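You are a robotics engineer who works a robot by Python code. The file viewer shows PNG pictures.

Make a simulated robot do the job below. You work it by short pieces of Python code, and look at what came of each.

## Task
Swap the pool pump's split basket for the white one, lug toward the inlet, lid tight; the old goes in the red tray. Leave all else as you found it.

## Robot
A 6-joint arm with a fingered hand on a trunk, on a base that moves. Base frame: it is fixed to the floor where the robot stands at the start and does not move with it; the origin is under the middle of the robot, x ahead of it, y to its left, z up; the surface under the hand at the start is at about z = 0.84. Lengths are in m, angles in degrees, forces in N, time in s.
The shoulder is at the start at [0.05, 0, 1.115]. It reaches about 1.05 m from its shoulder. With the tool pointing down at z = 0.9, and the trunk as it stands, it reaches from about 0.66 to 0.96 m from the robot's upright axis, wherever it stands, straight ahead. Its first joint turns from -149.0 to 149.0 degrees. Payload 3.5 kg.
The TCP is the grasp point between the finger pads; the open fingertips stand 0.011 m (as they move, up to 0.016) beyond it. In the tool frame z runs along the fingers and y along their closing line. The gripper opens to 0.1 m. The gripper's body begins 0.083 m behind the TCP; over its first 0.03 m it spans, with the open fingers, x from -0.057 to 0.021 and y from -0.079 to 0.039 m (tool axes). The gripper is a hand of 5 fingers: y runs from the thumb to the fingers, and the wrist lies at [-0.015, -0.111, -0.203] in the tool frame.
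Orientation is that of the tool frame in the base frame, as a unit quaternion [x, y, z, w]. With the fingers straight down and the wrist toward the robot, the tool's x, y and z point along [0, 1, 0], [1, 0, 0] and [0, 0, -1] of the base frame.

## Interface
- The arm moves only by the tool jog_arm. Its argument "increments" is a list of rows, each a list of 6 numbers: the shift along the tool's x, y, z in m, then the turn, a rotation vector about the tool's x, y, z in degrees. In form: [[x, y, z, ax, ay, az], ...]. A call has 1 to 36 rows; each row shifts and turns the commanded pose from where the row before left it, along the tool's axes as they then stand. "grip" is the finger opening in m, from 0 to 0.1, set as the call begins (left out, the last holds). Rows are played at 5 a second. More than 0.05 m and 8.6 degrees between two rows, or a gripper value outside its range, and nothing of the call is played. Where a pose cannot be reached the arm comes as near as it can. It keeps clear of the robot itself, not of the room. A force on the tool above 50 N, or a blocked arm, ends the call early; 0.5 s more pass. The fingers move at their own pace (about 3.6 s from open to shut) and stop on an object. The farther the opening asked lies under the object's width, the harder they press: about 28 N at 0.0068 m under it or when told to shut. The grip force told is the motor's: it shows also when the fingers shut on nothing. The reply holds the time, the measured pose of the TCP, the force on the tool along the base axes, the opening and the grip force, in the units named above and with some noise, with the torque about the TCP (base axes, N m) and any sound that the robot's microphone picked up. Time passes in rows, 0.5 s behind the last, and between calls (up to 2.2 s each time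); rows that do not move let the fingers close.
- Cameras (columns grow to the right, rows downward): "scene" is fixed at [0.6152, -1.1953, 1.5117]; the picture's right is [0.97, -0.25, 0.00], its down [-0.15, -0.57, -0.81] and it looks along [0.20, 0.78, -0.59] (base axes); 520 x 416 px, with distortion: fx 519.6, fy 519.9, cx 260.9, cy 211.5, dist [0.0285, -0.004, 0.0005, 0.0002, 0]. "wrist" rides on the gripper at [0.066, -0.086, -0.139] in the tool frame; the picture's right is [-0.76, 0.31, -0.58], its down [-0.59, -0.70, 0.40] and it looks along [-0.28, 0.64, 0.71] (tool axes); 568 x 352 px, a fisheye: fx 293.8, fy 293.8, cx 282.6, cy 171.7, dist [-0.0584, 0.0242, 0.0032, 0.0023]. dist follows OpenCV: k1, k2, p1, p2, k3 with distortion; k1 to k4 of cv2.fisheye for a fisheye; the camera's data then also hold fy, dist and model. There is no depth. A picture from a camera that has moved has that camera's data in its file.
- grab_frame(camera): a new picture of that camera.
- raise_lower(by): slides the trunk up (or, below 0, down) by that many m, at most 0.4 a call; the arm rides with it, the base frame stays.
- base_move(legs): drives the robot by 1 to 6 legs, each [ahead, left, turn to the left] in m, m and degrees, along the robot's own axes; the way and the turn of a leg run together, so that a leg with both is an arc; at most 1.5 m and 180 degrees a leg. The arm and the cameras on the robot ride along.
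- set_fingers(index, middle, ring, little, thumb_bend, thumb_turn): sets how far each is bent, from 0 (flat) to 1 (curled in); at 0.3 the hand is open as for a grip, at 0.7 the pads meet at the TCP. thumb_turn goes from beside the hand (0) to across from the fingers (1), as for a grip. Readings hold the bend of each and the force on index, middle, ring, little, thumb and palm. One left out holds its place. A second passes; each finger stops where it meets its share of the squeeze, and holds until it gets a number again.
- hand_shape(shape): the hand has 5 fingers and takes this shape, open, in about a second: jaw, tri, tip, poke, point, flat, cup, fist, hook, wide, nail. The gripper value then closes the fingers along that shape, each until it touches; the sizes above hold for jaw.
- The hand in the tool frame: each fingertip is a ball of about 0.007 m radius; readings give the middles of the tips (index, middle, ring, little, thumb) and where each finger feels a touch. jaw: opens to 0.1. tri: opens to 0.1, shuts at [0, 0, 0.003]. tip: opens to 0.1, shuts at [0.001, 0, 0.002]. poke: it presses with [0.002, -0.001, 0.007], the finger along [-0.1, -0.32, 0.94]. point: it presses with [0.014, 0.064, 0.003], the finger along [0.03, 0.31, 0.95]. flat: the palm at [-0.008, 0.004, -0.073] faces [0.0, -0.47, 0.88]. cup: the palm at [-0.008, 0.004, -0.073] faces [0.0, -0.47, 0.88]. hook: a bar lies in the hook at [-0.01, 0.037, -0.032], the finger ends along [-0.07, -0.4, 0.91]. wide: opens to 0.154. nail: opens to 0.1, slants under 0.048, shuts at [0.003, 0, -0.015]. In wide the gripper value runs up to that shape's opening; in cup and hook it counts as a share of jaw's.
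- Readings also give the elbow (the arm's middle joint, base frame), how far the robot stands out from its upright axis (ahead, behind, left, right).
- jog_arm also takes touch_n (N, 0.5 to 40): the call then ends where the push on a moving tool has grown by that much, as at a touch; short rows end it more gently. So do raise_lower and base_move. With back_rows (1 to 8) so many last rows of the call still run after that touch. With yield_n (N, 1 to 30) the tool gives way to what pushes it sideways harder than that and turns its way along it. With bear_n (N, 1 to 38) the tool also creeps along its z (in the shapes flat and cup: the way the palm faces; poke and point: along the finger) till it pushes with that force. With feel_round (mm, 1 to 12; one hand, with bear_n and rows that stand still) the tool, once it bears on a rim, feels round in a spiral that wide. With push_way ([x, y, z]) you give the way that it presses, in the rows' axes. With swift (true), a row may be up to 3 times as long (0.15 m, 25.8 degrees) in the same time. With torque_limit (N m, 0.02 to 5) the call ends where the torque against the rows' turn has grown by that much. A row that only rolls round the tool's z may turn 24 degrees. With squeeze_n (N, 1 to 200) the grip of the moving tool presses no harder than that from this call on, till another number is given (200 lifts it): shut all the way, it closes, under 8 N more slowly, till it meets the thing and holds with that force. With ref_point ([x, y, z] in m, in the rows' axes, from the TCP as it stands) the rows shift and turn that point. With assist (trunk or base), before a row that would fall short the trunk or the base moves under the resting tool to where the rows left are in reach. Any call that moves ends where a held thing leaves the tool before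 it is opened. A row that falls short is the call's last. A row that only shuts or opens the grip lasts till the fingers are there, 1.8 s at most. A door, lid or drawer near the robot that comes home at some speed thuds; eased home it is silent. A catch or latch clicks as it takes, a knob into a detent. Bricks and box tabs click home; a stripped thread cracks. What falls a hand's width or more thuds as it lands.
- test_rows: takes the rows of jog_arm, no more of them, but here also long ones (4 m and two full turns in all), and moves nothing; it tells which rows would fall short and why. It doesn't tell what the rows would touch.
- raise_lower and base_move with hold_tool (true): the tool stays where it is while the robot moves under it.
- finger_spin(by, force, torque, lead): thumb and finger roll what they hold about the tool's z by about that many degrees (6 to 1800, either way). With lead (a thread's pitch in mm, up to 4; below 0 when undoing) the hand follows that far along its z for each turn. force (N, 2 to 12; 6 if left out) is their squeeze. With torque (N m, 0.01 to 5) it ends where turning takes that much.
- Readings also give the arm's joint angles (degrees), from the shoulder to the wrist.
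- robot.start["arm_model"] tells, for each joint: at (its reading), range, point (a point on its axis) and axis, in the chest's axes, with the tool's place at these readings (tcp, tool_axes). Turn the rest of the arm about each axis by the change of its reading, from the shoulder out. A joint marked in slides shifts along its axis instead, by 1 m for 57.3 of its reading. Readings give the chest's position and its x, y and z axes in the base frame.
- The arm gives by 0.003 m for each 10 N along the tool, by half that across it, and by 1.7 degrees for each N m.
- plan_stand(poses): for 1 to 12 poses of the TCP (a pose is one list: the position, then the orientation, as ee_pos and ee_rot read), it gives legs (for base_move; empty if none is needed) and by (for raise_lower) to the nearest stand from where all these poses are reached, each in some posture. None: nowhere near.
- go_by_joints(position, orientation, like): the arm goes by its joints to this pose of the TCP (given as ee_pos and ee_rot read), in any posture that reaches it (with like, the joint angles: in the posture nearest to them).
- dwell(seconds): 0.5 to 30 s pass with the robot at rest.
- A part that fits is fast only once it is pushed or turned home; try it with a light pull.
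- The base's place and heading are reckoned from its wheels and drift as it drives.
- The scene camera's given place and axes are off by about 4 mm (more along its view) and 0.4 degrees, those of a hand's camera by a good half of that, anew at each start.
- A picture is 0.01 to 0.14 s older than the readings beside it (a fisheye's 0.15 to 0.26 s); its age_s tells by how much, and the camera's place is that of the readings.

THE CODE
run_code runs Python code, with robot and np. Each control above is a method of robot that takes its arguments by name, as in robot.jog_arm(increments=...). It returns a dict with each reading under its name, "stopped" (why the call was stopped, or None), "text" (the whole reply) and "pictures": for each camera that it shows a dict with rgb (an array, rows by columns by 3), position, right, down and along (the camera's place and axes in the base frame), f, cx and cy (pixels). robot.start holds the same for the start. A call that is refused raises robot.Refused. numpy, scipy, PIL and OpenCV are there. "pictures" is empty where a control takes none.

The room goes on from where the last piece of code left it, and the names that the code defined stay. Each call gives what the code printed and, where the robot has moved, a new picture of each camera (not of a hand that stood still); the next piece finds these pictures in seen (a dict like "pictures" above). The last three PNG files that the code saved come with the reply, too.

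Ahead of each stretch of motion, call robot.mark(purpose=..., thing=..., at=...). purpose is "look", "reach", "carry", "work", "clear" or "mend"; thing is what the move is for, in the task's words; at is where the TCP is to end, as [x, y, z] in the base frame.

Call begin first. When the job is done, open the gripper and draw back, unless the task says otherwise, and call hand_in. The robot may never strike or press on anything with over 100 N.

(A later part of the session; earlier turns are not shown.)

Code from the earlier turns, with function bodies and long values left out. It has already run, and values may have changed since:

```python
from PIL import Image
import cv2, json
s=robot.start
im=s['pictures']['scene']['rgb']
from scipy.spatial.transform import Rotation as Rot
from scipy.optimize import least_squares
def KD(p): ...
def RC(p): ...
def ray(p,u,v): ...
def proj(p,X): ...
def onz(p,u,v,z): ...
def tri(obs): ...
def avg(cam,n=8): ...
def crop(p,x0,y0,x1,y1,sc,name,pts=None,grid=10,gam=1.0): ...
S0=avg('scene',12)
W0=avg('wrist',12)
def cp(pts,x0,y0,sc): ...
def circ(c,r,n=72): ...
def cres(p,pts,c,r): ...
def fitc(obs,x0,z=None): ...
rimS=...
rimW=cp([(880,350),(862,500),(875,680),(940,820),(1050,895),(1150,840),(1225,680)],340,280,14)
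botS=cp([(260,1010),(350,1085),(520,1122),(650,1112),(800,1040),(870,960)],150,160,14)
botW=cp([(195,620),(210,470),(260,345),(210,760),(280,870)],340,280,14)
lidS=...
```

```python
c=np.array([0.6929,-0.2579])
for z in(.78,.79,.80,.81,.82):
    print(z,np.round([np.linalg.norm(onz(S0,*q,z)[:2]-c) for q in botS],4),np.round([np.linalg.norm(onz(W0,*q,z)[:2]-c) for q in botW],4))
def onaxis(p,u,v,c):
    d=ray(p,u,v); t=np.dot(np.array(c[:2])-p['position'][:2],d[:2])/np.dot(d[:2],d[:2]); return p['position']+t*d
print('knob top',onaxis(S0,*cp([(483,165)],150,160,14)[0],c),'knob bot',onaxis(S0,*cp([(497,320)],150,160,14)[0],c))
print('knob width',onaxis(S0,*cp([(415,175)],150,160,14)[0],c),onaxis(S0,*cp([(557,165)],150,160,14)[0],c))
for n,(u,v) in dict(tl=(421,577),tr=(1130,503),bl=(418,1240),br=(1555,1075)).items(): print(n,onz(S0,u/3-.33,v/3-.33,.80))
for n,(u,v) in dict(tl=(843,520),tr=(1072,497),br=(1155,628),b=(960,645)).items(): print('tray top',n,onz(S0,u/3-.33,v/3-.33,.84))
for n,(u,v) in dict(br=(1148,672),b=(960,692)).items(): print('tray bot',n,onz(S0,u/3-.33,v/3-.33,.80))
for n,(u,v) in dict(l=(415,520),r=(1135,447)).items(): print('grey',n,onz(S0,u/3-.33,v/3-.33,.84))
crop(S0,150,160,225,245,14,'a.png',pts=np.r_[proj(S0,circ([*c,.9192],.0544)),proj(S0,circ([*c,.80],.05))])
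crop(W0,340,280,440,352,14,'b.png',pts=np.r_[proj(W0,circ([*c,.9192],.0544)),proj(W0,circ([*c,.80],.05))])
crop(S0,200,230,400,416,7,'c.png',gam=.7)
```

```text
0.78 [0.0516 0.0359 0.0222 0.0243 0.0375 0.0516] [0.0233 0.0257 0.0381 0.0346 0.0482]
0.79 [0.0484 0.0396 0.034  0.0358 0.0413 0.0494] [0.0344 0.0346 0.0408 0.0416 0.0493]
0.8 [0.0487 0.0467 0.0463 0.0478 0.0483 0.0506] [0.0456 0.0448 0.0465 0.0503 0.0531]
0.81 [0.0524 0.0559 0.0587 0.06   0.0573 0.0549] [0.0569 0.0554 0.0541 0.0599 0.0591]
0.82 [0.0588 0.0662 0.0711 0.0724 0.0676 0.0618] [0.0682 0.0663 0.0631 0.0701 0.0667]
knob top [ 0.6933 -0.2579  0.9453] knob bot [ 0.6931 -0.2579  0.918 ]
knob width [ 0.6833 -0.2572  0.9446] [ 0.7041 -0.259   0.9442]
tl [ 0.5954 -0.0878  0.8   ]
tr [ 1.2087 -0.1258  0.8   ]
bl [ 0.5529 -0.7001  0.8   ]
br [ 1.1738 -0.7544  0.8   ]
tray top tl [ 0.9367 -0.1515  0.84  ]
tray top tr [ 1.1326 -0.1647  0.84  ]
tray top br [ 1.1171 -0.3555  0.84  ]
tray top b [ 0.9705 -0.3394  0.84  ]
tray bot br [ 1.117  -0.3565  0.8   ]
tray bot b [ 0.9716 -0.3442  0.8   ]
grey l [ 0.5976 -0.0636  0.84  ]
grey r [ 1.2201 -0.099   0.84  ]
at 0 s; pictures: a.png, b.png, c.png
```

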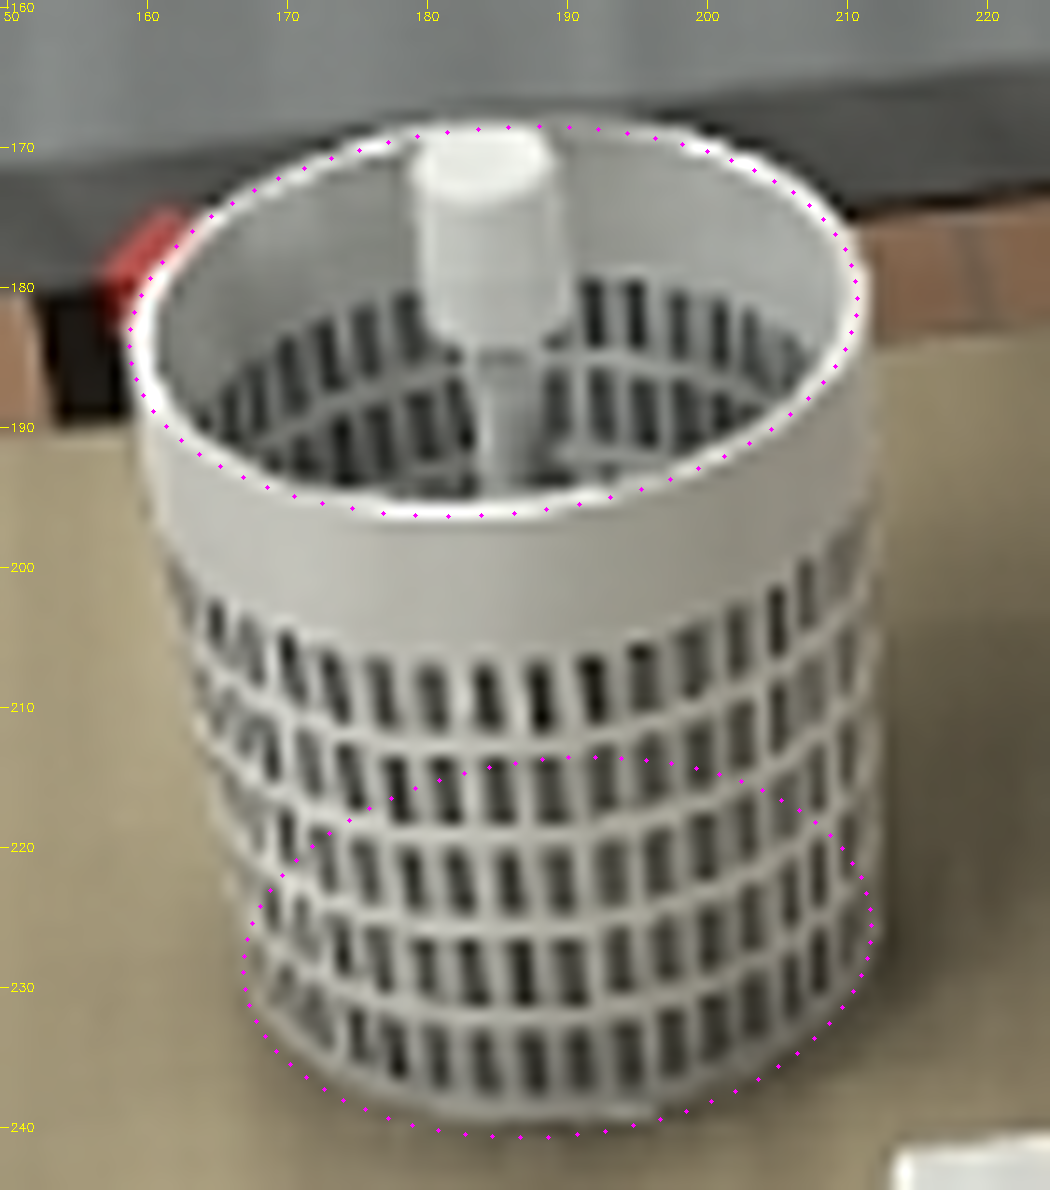

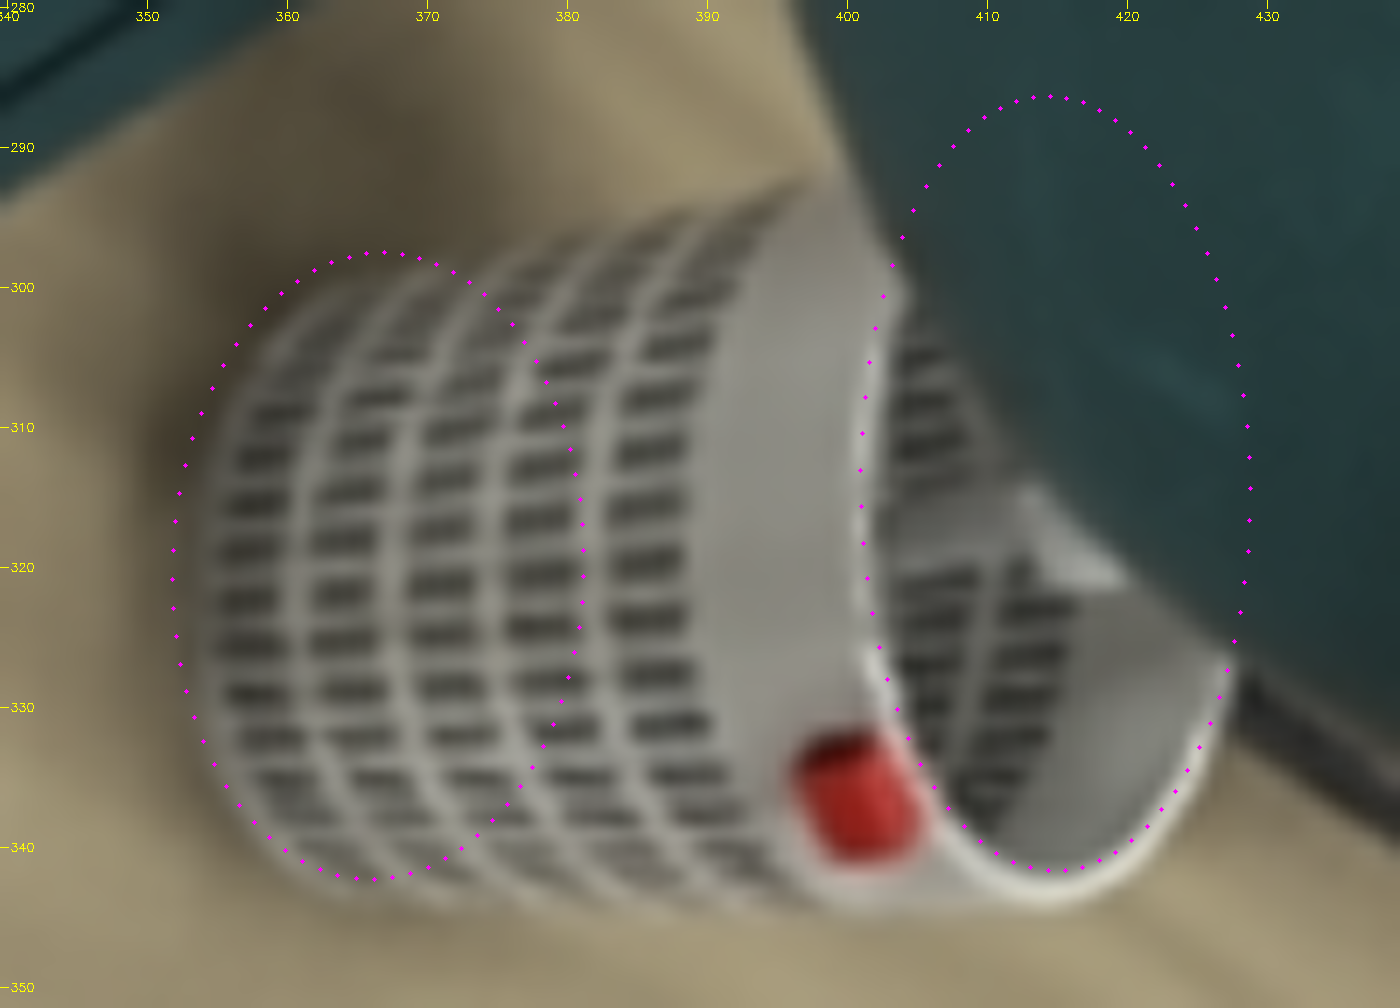

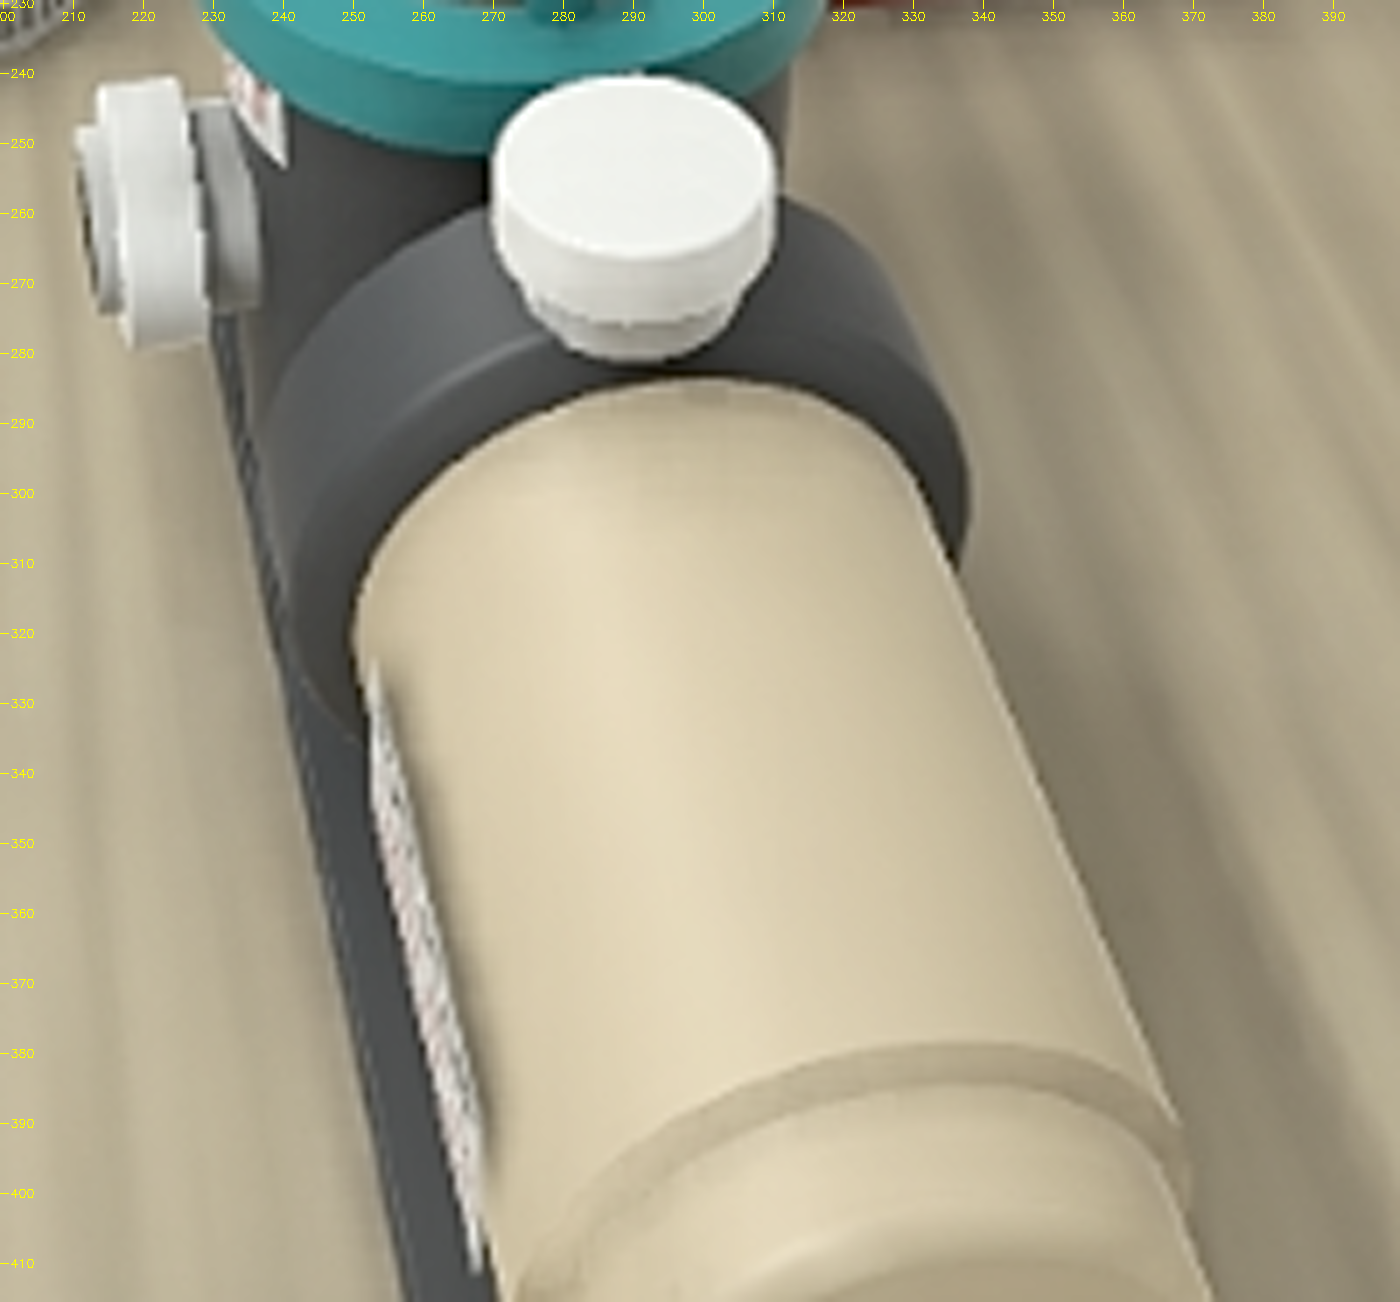

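```python
AM=robot.start['arm_model']
def fk(q):
    R=np.eye(3);t=np.zeros(3)
    for i in range(7):
        a=np.array(AM['axis'][i]);p=np.array(AM['point'][i]);d=q[i]-AM['at'][i]
        if np.linalg.norm(a)<.5: continue
        a=a/np.linalg.norm(a)
        if AM['slides'][i]: Ri=np.eye(3);ti=a*d/57.3
        else: Ri=Rot.from_rotvec(a*np.radians(d)).as_matrix();ti=p-Ri@p
        t=R@ti+t;R=R@Ri
    return R@np.array(AM['tcp'])+t,R@np.array(AM['tool_axes']).T
R0=np.array([[0,1,0],[1,0,0],[0,0,-1.]]).T
def RY(yaw): return Rot.from_euler('z',yaw,degrees=True).as_matrix()@R0
idx=[0,1,3,4,5,6]
def ik(pos,R,chest,head=0,q0=None):
    H=Rot.from_euler('z',head,degrees=True).as_matrix()
    p=H.T@(np.array(pos)-chest);Rr=H.T@R
    q0=np.array(AM['at'] if q0 is None else q0,float)
    def f(x):
        q=np.zeros(7);q[idx]=x;pp,RR=fk(q)
        return np.r_[(pp-p)*3,Rot.from_matrix(RR@Rr.T).as_rotvec()]
    r=least_squares(f,q0[idx]);q=np.zeros(7);q[idx]=r.x
    ok=all(AM['range'][i][0]<=q[i]<=AM['range'][i][1] for i in idx) and r.cost<1e-6
    return q,ok
ch=np.array([0.13,-0.58,1.21])
for sg in(1,-1):
    q=None
    for yaw in range(0,sg*181,sg*15):
        q,ok=ik([.815,-.51,1.01],RY(yaw),ch,0,q);print(yaw,np.round(q,1),ok)
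for n,p in dict(basket=[.693,-.258,.93],basketup=[.693,-.258,1.15],tray=[1.027,-.255,.935],potup=[.815,-.51,1.15],grey=[.72,.05,.875]).items():
    for yaw in(-30,0,20,45): 
        q,ok=ik(p,RY(yaw),ch);print(n,yaw,np.round(q,1),ok)
def ortho(p,z,x0,x1,y0,y1,res,name,gam=1,circles=[],step=.05):
    xs=np.arange(x1,x0,-res);ys=np.arange(y1,y0,-res)
    X,Y=np.meshgrid(xs,ys,indexing='ij');uv=proj(p,np.c_[X.ravel(),Y.ravel(),np.full(X.size,z)]).astype(np.float32)
    a=cv2.remap(p['rgb'],uv[:,0].reshape(X.shape),uv[:,1].reshape(X.shape),cv2.INTER_CUBIC)
    a=np.ascontiguousarray((255*(a/255.)**gam).astype(np.uint8))
    for x in np.arange(np.ceil(x0/step)*step,x1,step):
        r=int(round((x1-x)/res));cv2.line(a,(0,r),(10,r),(255,255,0));cv2.putText(a,'%.2f'%x,(12,r+4),0,.4,(255,255,0))
    for y in np.arange(np.ceil(y0/step)*step,y1,step):
        r=int(round((y1-y)/res));cv2.line(a,(r,0),(r,10),(255,255,0));cv2.putText(a,'%.2f'%y,(r-18,22),0,.4,(255,255,0))
    for cx,cy,r in circles:
        for P in circ([cx,cy,z],r,48): cv2.circle(a,(int(round((y1-P[1])/res)),int(round((x1-P[0])/res))),1,(255,0,255),-1)
    if name: Image.fromarray(a).save(name)
    return a
ortho(S0,.80,.5,1.25,-.9,0,.0008,'a.png');ortho(S0,.84,.5,1.25,-.4,.5,.0008,'b.png');
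```

```text
0 [ -6.1  90.3   0.    2.6  -4.6 -53.5   7.6] True
15 [ -3.   90.3   0.    2.9   8.8 -54.2 -14.9] True
30 [ -0.3  90.3   0.    3.7  20.4 -58.8 -35.5] True
45 [  1.8  90.3   0.    5.   28.7 -65.9 -53. ] True
60 [  3.2  90.3   0.    6.4  33.8 -74.5 -67.9] True
75 [  3.7  90.3   0.    8.1  36.4 -83.4 -80.8] True
90 [  3.5  90.3   0.    9.8  36.9 -92.3 -92.7] True
105 [   2.7   90.3    0.    11.4   35.6 -100.8 -104.2] True
120 [   1.4   90.3    0.    12.8   32.7 -108.5 -115.9] True
135 [  -0.2   90.3    0.    13.9   28.1 -115.3 -128.3] False
150 [  -2.2   90.3    0.    14.8   21.9 -120.8 -141.6] False
165 [  -4.4   90.2    0.    15.3   14.  -124.8 -156.2] False
180 [  -6.6   90.2    0.    15.5    4.9 -126.9 -171.8] False
0 [ -6.1  90.3   0.    2.6  -4.6 -53.5   7.6] True
-15 [ -9.3  90.3   0.    2.8 -17.2 -57.   29.3] True
-30 [-12.1  90.3   0.    3.6 -26.8 -63.7  48.4] True
-45 [-14.3  90.3   0.    4.7 -33.  -72.4  64.5] True
-60 [-15.8  90.3   0.    6.2 -36.2 -81.7  78.4] True
-75 [-16.5  90.3   0.    7.8 -37.1 -91.1  91. ] True
-90 [ -16.4   90.3    0.     9.5  -36.  -100.   103.1] True
-105 [ -15.7   90.3    0.    11.1  -33.  -108.1  115.2] True
-120 [ -14.5   90.3    0.    12.5  -28.4 -115.1  128. ] False
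-135 [ -12.9   90.2    0.    13.8  -22.  -120.8  141.7] False
-150 [ -10.9   90.2    0.    14.7  -13.9 -124.9  156.5] False
-165 [  -8.8   90.2    0.    15.3   -4.7 -127.   172.2] False
-180 [  -6.6   90.2    0.    15.5    4.9 -126.9  188.2] False
basket -30 [-41.8  82.    0.    4.2 -36.9 -72.7  80.2] True
basket 0 [-37.5  81.3   0.    1.8 -27.1 -53.7  48.4] True
basket 20 [-33.3  81.1   0.    1.1 -11.3 -45.4  18.6] True
basket 45 [-27.8  81.3   0.    1.6  14.2 -46.4 -23.9] True
basketup -30 [-41.9 104.6   0.    4.9 -35.  -91.1  66.9] True
basketup 0 [-37.6 105.8   0.    2.6 -22.3 -76.   37.2] True
basketup 20 [-33.3 106.1   0.    1.9  -8.5 -70.1  13.6] True
basketup 45 [-27.8 105.9   0.    2.4  10.8 -70.5 -17.6] True
tray -30 [-26.4  85.    0.   20.2 -33.2 -66.4  64.9] False
tray 0 [-22.9  84.8   0.   18.4 -17.5 -51.4  29.8] True
tray 20 [-20.1  84.8   0.   18.3  -0.2 -47.8   0.2] True
tray 45 [-16.9  85.    0.   19.3  20.7 -53.2 -35.9] False
potup -30 [-12.1 104.8   0.    4.6 -24.5 -76.8  41.8] True
potup 0 [ -6.1 105.2   0.    3.7  -4.  -68.4   6.3] True
potup 20 [ -2.  105.    0.    4.2  11.4 -69.7 -18.5] True
potup 45 [  1.8 104.2   0.    6.   26.6 -78.2 -46.3] True
grey -30 [-57.1  80.6   0.   19.1 -37.6 -80.8  93.4] False
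grey 0 [-55.2  80.    0.   16.1 -34.3 -61.5  66.9] True
grey 20 [-52.8  79.7   0.   14.8 -25.2 -50.2  43.9] True
grey 45 [-49.   79.6   0.   14.3  -3.6 -42.7   5.8] True
at 0 s; pictures: a.png, b.png
```

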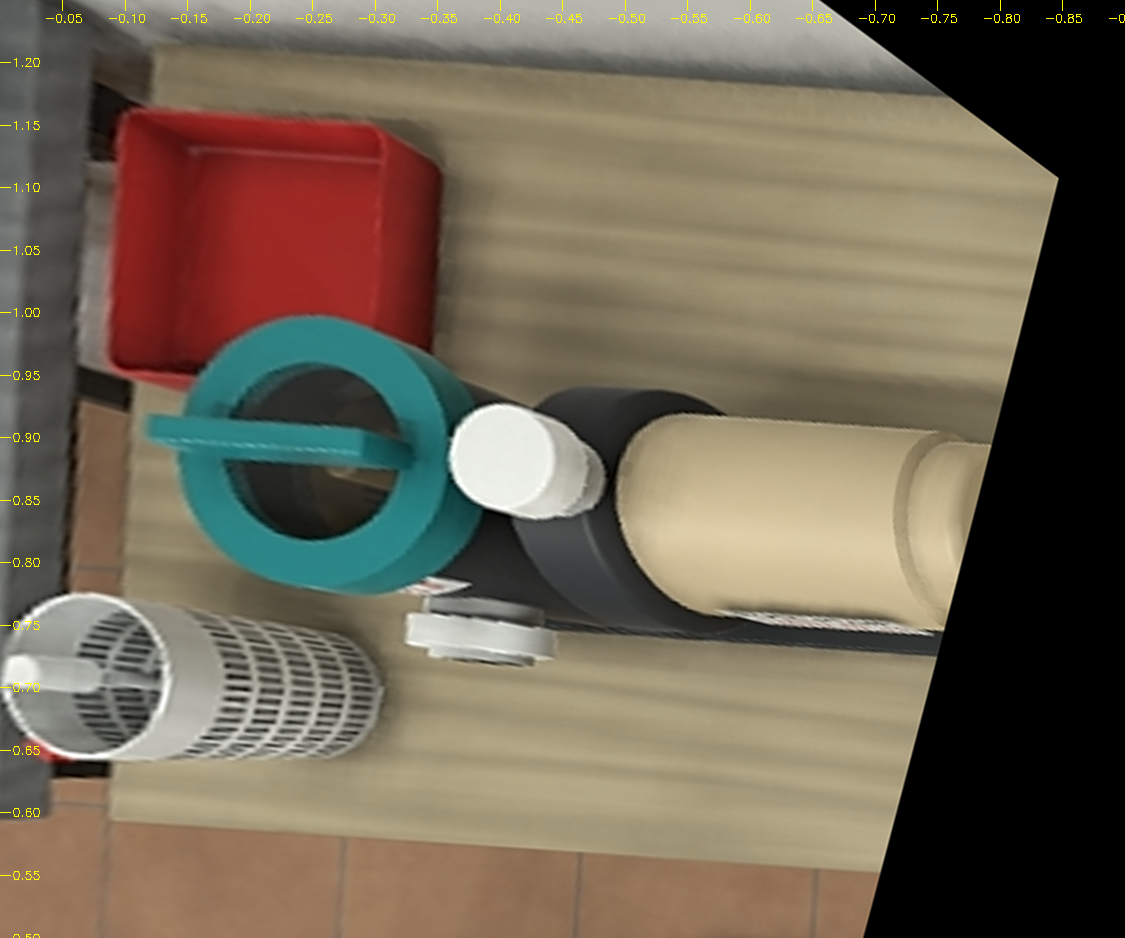

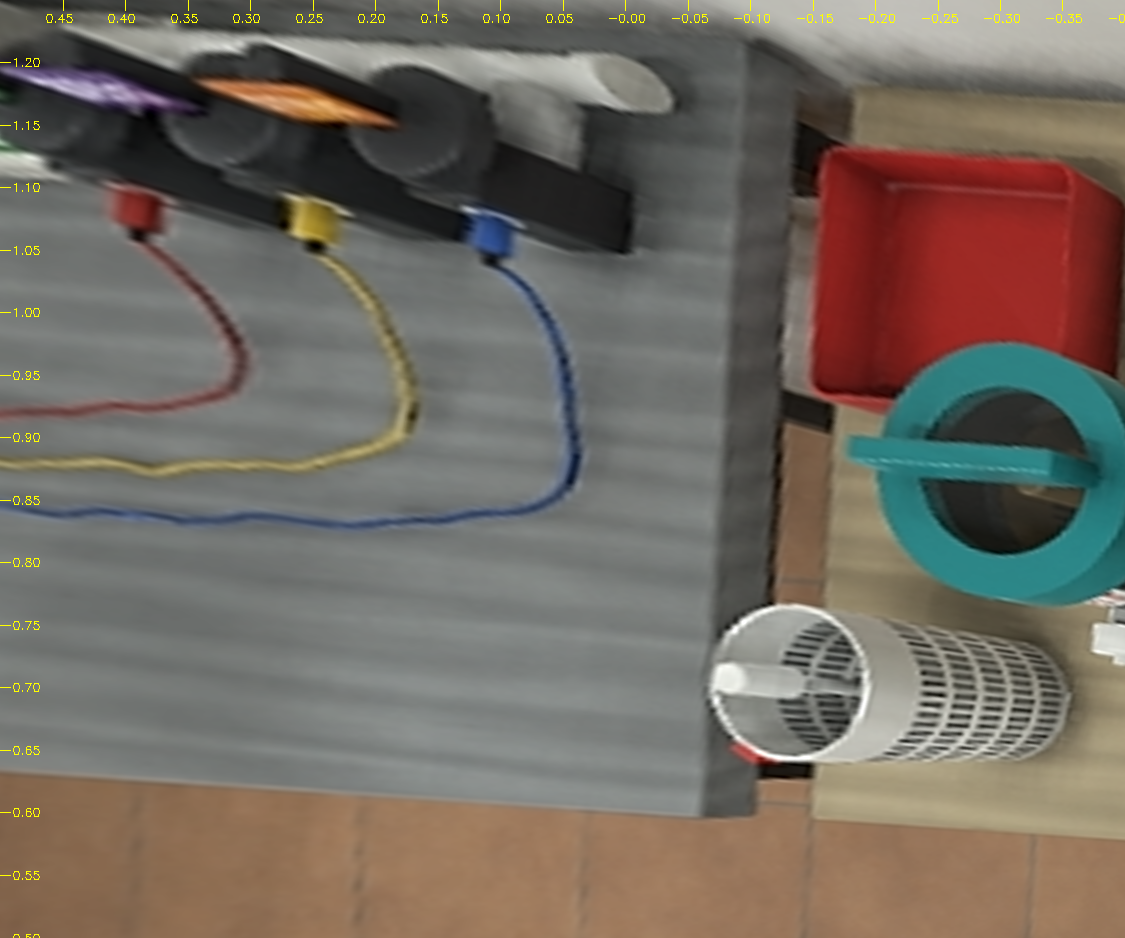

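```python
def quadwarp(p,src,w,h):
    M=cv2.getPerspectiveTransform(np.float32([[0,0],[w,0],[w,h],[0,h]]),np.float32(src))
    return cv2.warpPerspective(p['rgb'],M,(w,h),flags=cv2.INTER_CUBIC|cv2.WARP_INVERSE_MAP)
a=quadwarp(S0,cp([(375,650),(490,1150),(478,1285),(368,790)],200,230,7),1000,400)
Image.fromarray(a).save('a.png')
def camat(b,h,dz=0):
    H=Rot.from_euler('z',h,degrees=True).as_matrix();p=dict(W0)
    p['position']=H@W0['position']+np.array([*b,dz])
    for k in('right','down','along'):p[k]=H@W0[k]
    return p
lab=np.array([[.745,y,z] for y in np.linspace(-.68,-.82,10) for z in(.865,.915)])
ims=[]
for b,h in(((-.03,-.53),-30),((-.03,-.53),-20),((-.03,-.53),0),((0,-.53),-40)):
    p=camat(b,h);a=W0['rgb'].copy()
    for u,v in proj(p,np.r_[lab,circ([.82,-.485,.975],.082),circ([.693,-.258,.92],.055,20)]): cv2.circle(a,(int(u),int(v)),1,(255,0,255),-1)
    ims.append(a)
Image.fromarray(np.vstack([np.hstack(ims[:2]),np.hstack(ims[2:])])).save('b.png')
```

```text
at 0 s; pictures: a.png, b.png
```

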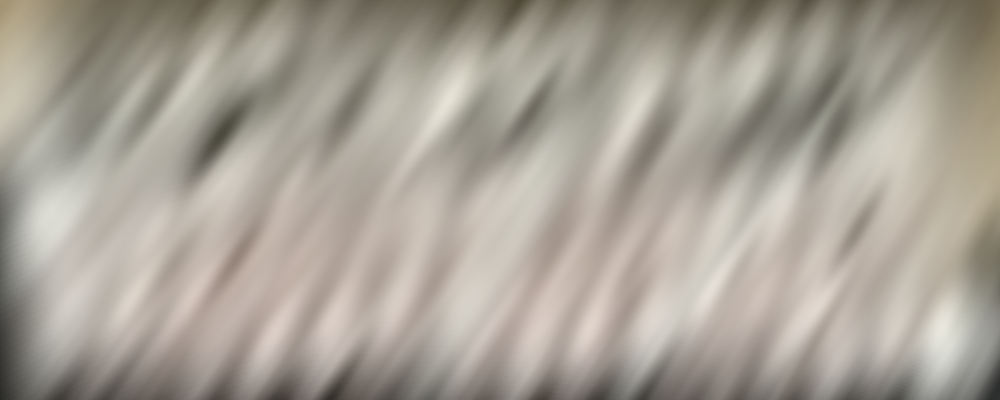

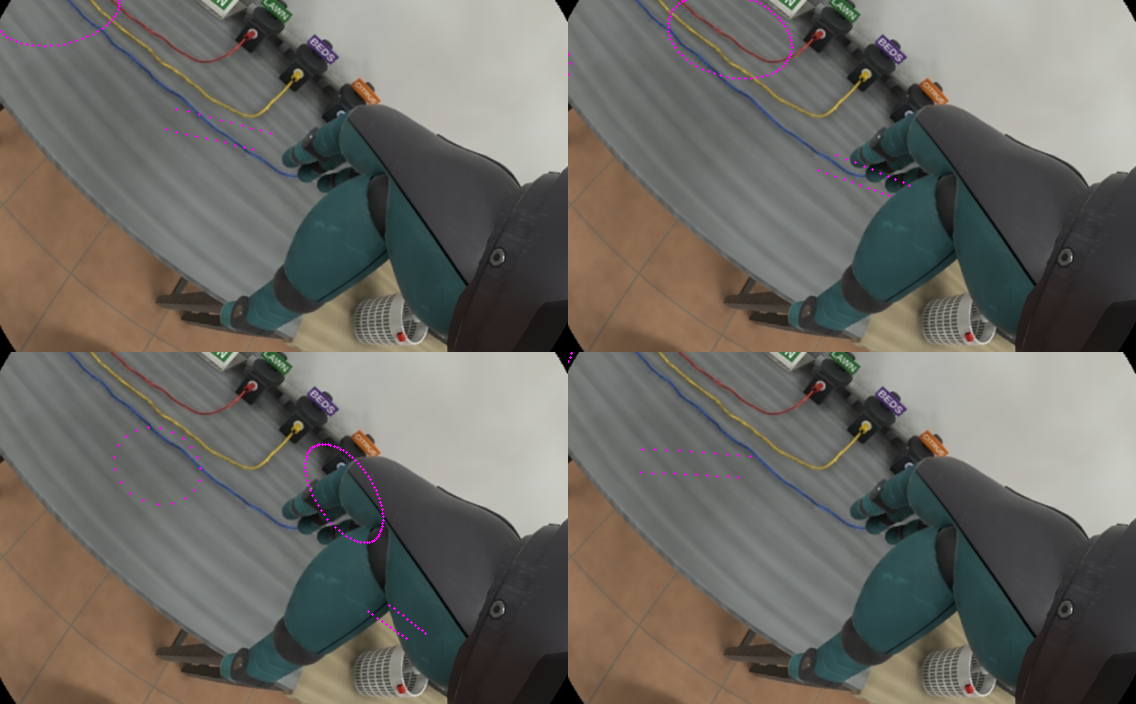

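```python
def leg(cur,tgt):
    th=np.radians(tgt[2]-cur[2]);d=np.array(tgt[:2])-np.array(cur[:2]);a=-(np.radians(cur[2])+th/2)
    v=np.array([[np.cos(a),-np.sin(a)],[np.sin(a),np.cos(a)]])@d/np.sinc(th/2/np.pi)
    return [float(v[0]),float(v[1]),float(np.degrees(th))]
robot.mark(purpose='reach',thing='pool pump lid',at=[0.577,-0.686,1.06])
r=robot.base_move(legs=[leg([0,0,0],[-.02,-.52,-29])]);print(r['text'])
S1=avg('scene');W1=avg('wrist',12)
crop(W1,0,0,300,200,5,'a.png',grid=20)
```

```text
t: 3.1
ee_pos: [0.5806, -0.6693, 1.0609]
ee_rot: [0.858, 0.514, -0.001, 0.0]
ft_force: [0.3, -0.1, 0.4]
moment: [0.01, 0.0, -0.01]
opening: 0.0999
grasp_force: 0.1
shape: jaw
bend: [0.3, 0.3, 0.3, 0.3, 0.3, 0.98]
finger forces: [0.1, 0.1, 0.0, 0.0, 0.1, 0.0]
fingertips: [[0.0058, 0.0552, -0.0007], [-0.0114, 0.0568, 0.0039], [-0.028, 0.0574, 0.0004], [-0.0432, 0.0529, -0.0207], [-0.0001, -0.0586, 0.0026]]
joint angles: [-16.1, 108.0, 0.0, 0.2, -10.1, -72.4, 16.0]
elbow: [0.3805, -0.6111, 1.2317]
trunk travel left (down, up): [-0.61, 0.1]
robot x, y, heading: [-0.0169, -0.5064, -28.0]
stands out: [0.673, 0.31, 0.31, 0.31]
chest position: [-0.0189, -0.5098, 1.1138]
chest axes: [[0.8823, -0.4707, 0.0009], [0.4707, 0.8823, -0.0013], [-0.0002, 0.0015, 1.0]]
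at 3 s; pictures: scene, wrist, a.png
```

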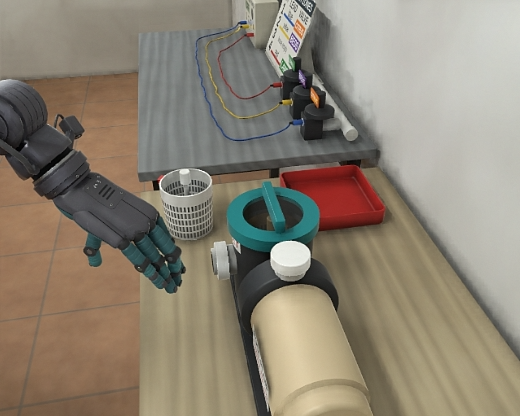

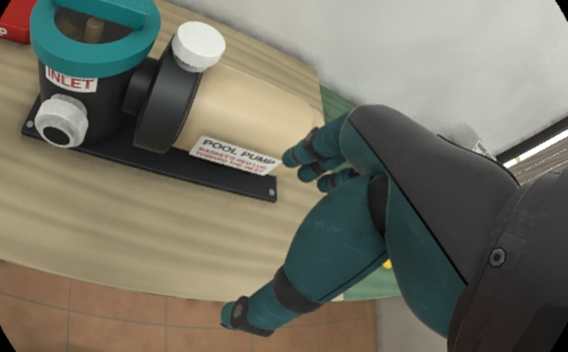

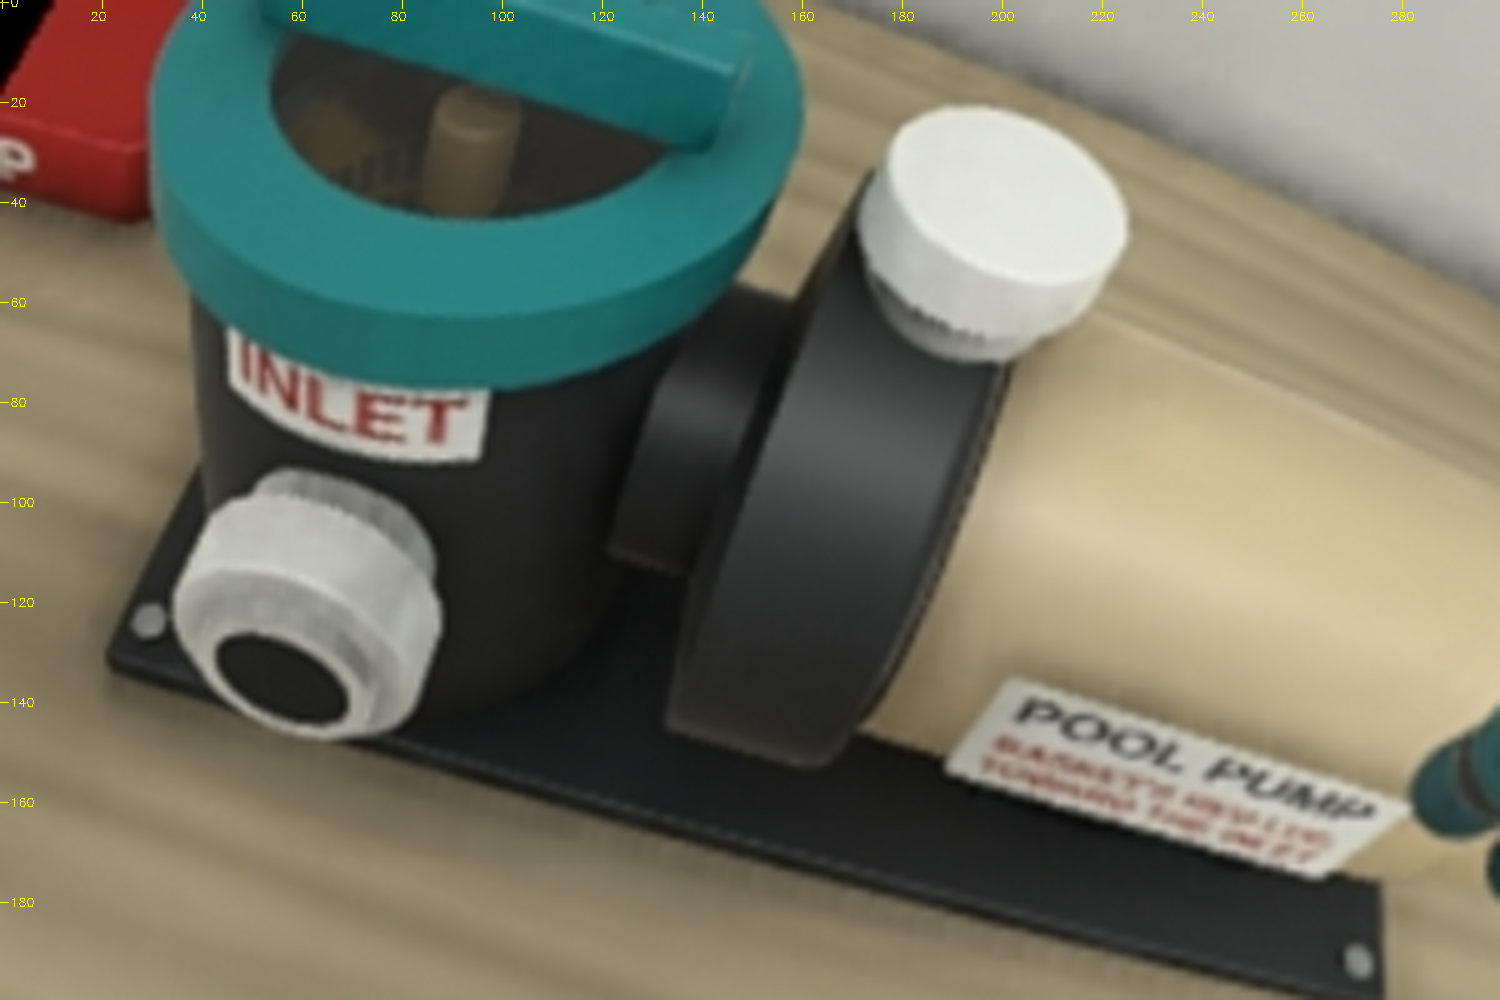

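```python
lidW=cp([(160,60),(152,120),(190,210),(290,285),(450,317),(600,298),(730,235),(795,150),(800,80),(765,10)],0,0,5)
print('lid',fitc([(S0,lidS),(W1,lidW)],[.82,-.48,.98,.08]))
winS=cp([(378,430),(410,515),(500,578),(620,605),(880,567),(960,500),(985,430),(950,340),(860,280),(750,250),(550,263),(440,320)],205,170,10)
winW=cp([(270,90),(295,155),(370,205),(470,219),(580,200),(660,157)],0,0,5)
print('win',fitc([(S0,winS),(W1,winW)],[.82,-.48,.98,.05]))
def T(a,b): return tri([(S0,*cp([a],205,170,10)[0]),(W1,*cp([b],0,0,5)[0])])
print('cap',T((855,838),(1007,193)))
print('bar corner',T((712,518),(735,75)),T((800,512),(757,40)))
print('bar foot',T((708,630),(708,150)))
print('knob',T((675,485),(478,110)))
print('inlet',T((75,925),(282,680)))
crop(W1,20,0,170,100,10,'a.png',gam=.7)
tips=np.array(r['ee_pos'])+Rot.from_quat(r['ee_rot']).apply(np.array(r['fingertips']))
crop(S1,60,200,220,310,9,'b.png',pts=proj(S1,tips))
crop(S0,250,175,300,240,20,'c.png',gam=.7,grid=5)
```

```text
lid (array([ 0.8162, -0.498 ,  0.9848,  0.0816]), np.float64(2.833789650676381))
win (array([ 0.8158, -0.4975,  0.9858,  0.0546]), np.float64(3.033574406044793))
cap (array([ 0.806 , -0.6292,  1.    ]), [np.float64(0.003240115839690269), np.float64(0.003240115839690344)])
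bar corner (array([ 0.8037, -0.5592,  1.0095]), [np.float64(0.003306428854817783), np.float64(0.0033064288548179535)]) (array([ 0.8182, -0.5606,  1.0095]), [np.float64(0.0028102557559230453), np.float64(0.00281025575592289)])
bar foot (array([ 0.8032, -0.5597,  0.9875]), [np.float64(0.003093456585539078), np.float64(0.0030934565855388735)])
knob (array([ 0.8147, -0.4998,  0.9716]), [np.float64(0.0030558944180086476), np.float64(0.003055894418008431)])
inlet (array([ 0.7048, -0.4931,  0.8897]), [np.float64(0.0030965261899882717), np.float64(0.003096526189988352)])
at 3 s; pictures: a.png, b.png, c.png
```

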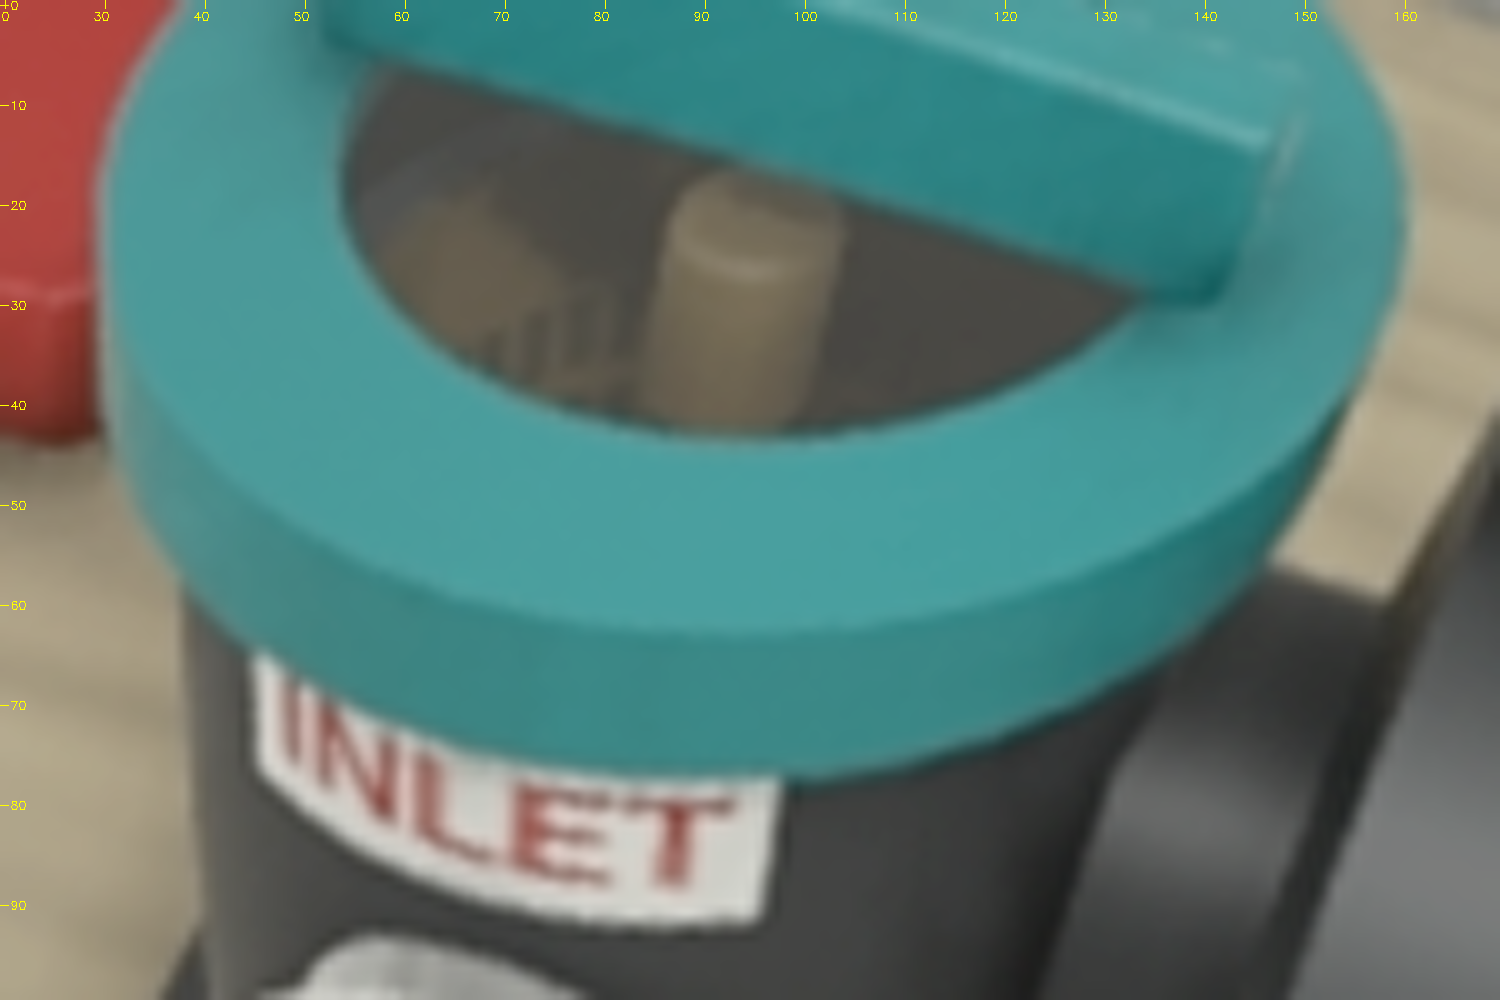

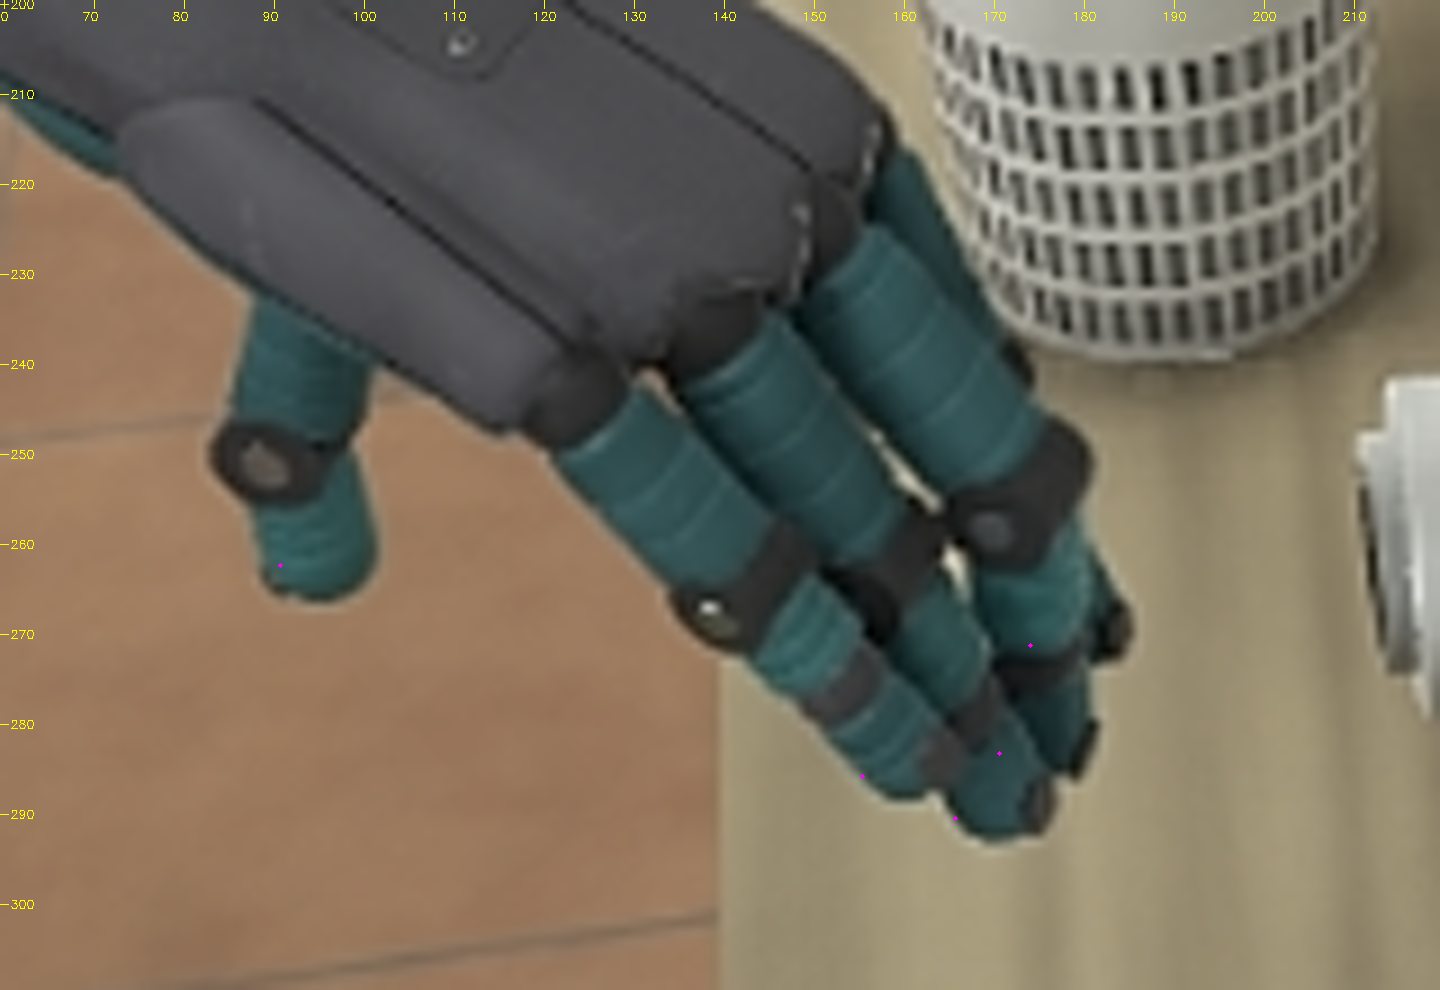

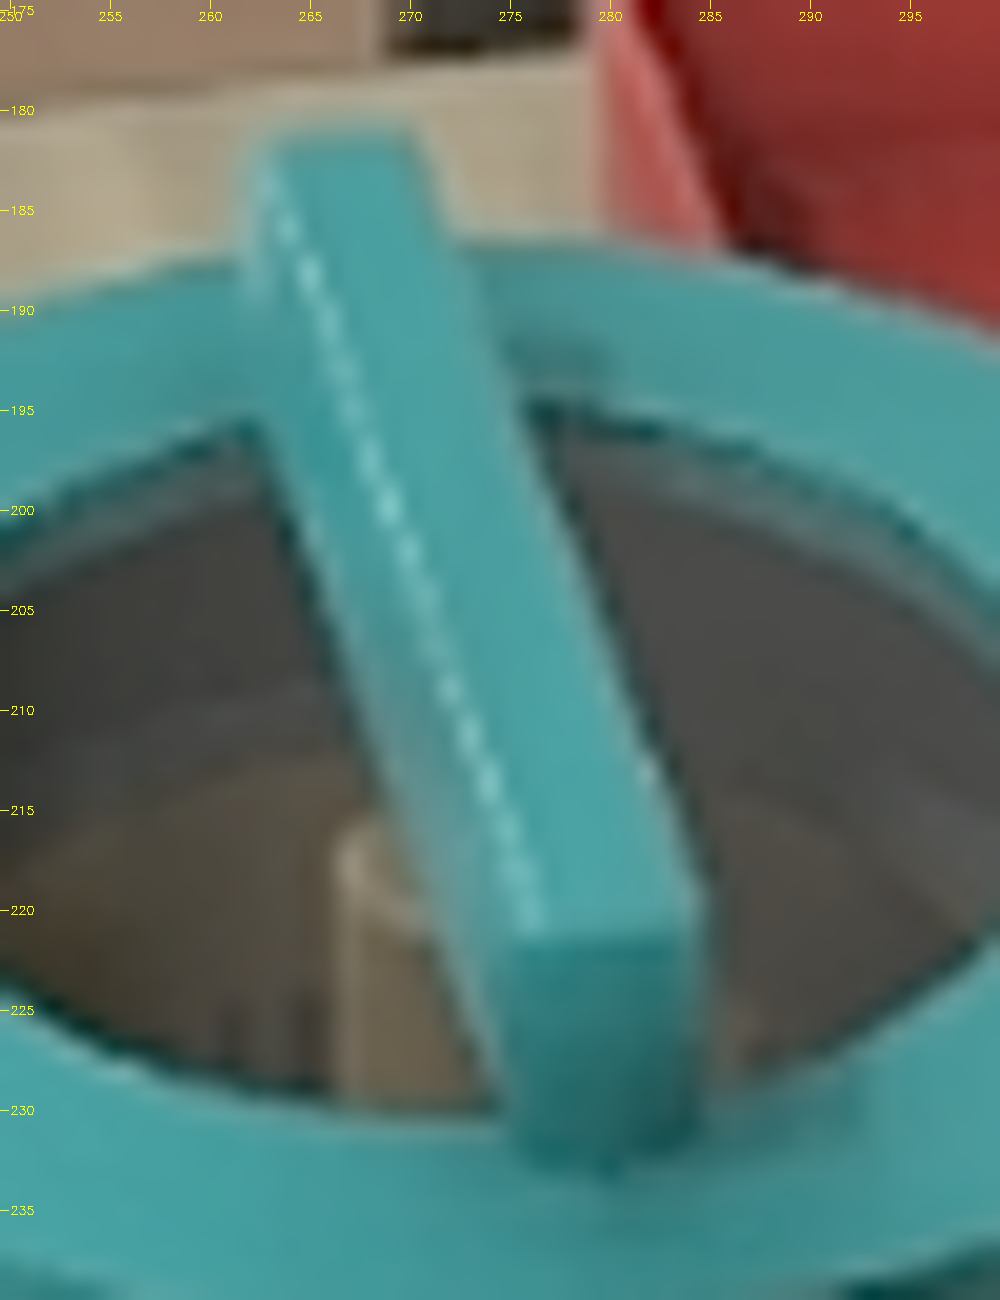

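```python
robot.mark(purpose='reach',thing='pool pump lid',at=[0.74,-0.50,1.155])
r=robot.raise_lower(by=0.095)
r=robot.base_move(legs=[leg(r['robot x, y, heading'],[.122,-.535,-10])]);print(r['text'])
r2=r
S2=avg('scene');W2=avg('wrist',12)
crop(W2,110,110,310,310,7,'a.png',grid=20,gam=.7)
```

```text
t: 6.4
ee_pos: [0.7401, -0.509, 1.1571]
ee_rot: [0.768, 0.64, -0.001, 0.001]
ft_force: [0.2, -1.3, 0.0]
moment: [0.01, -0.02, 0.02]
opening: 0.0999
grasp_force: 0.1
shape: jaw
bend: [0.3, 0.3, 0.3, 0.3, 0.3, 0.98]
finger forces: [0.1, 0.0, 0.1, 0.0, 0.0, 0.1]
fingertips: [[0.0058, 0.0552, -0.0007], [-0.0114, 0.0568, 0.0039], [-0.028, 0.0574, 0.0004], [-0.0432, 0.0529, -0.0207], [-0.0001, -0.0586, 0.0026]]
joint angles: [-16.1, 108.2, 0.0, 0.2, -10.2, -72.6, 16.0]
elbow: [0.5369, -0.5174, 1.3269]
trunk travel left (down, up): [-0.703, 0.007]
robot x, y, heading: [0.1225, -0.5434, -10.2]
stands out: [0.672, 0.351, 0.31, 0.31]
chest position: [0.1226, -0.5421, 1.2081]
chest axes: [[0.9835, -0.1808, 0.0015], [0.1808, 0.9835, -0.0008], [-0.0014, 0.0011, 1.0]]
at 6 s; pictures: scene, wrist, a.png
```

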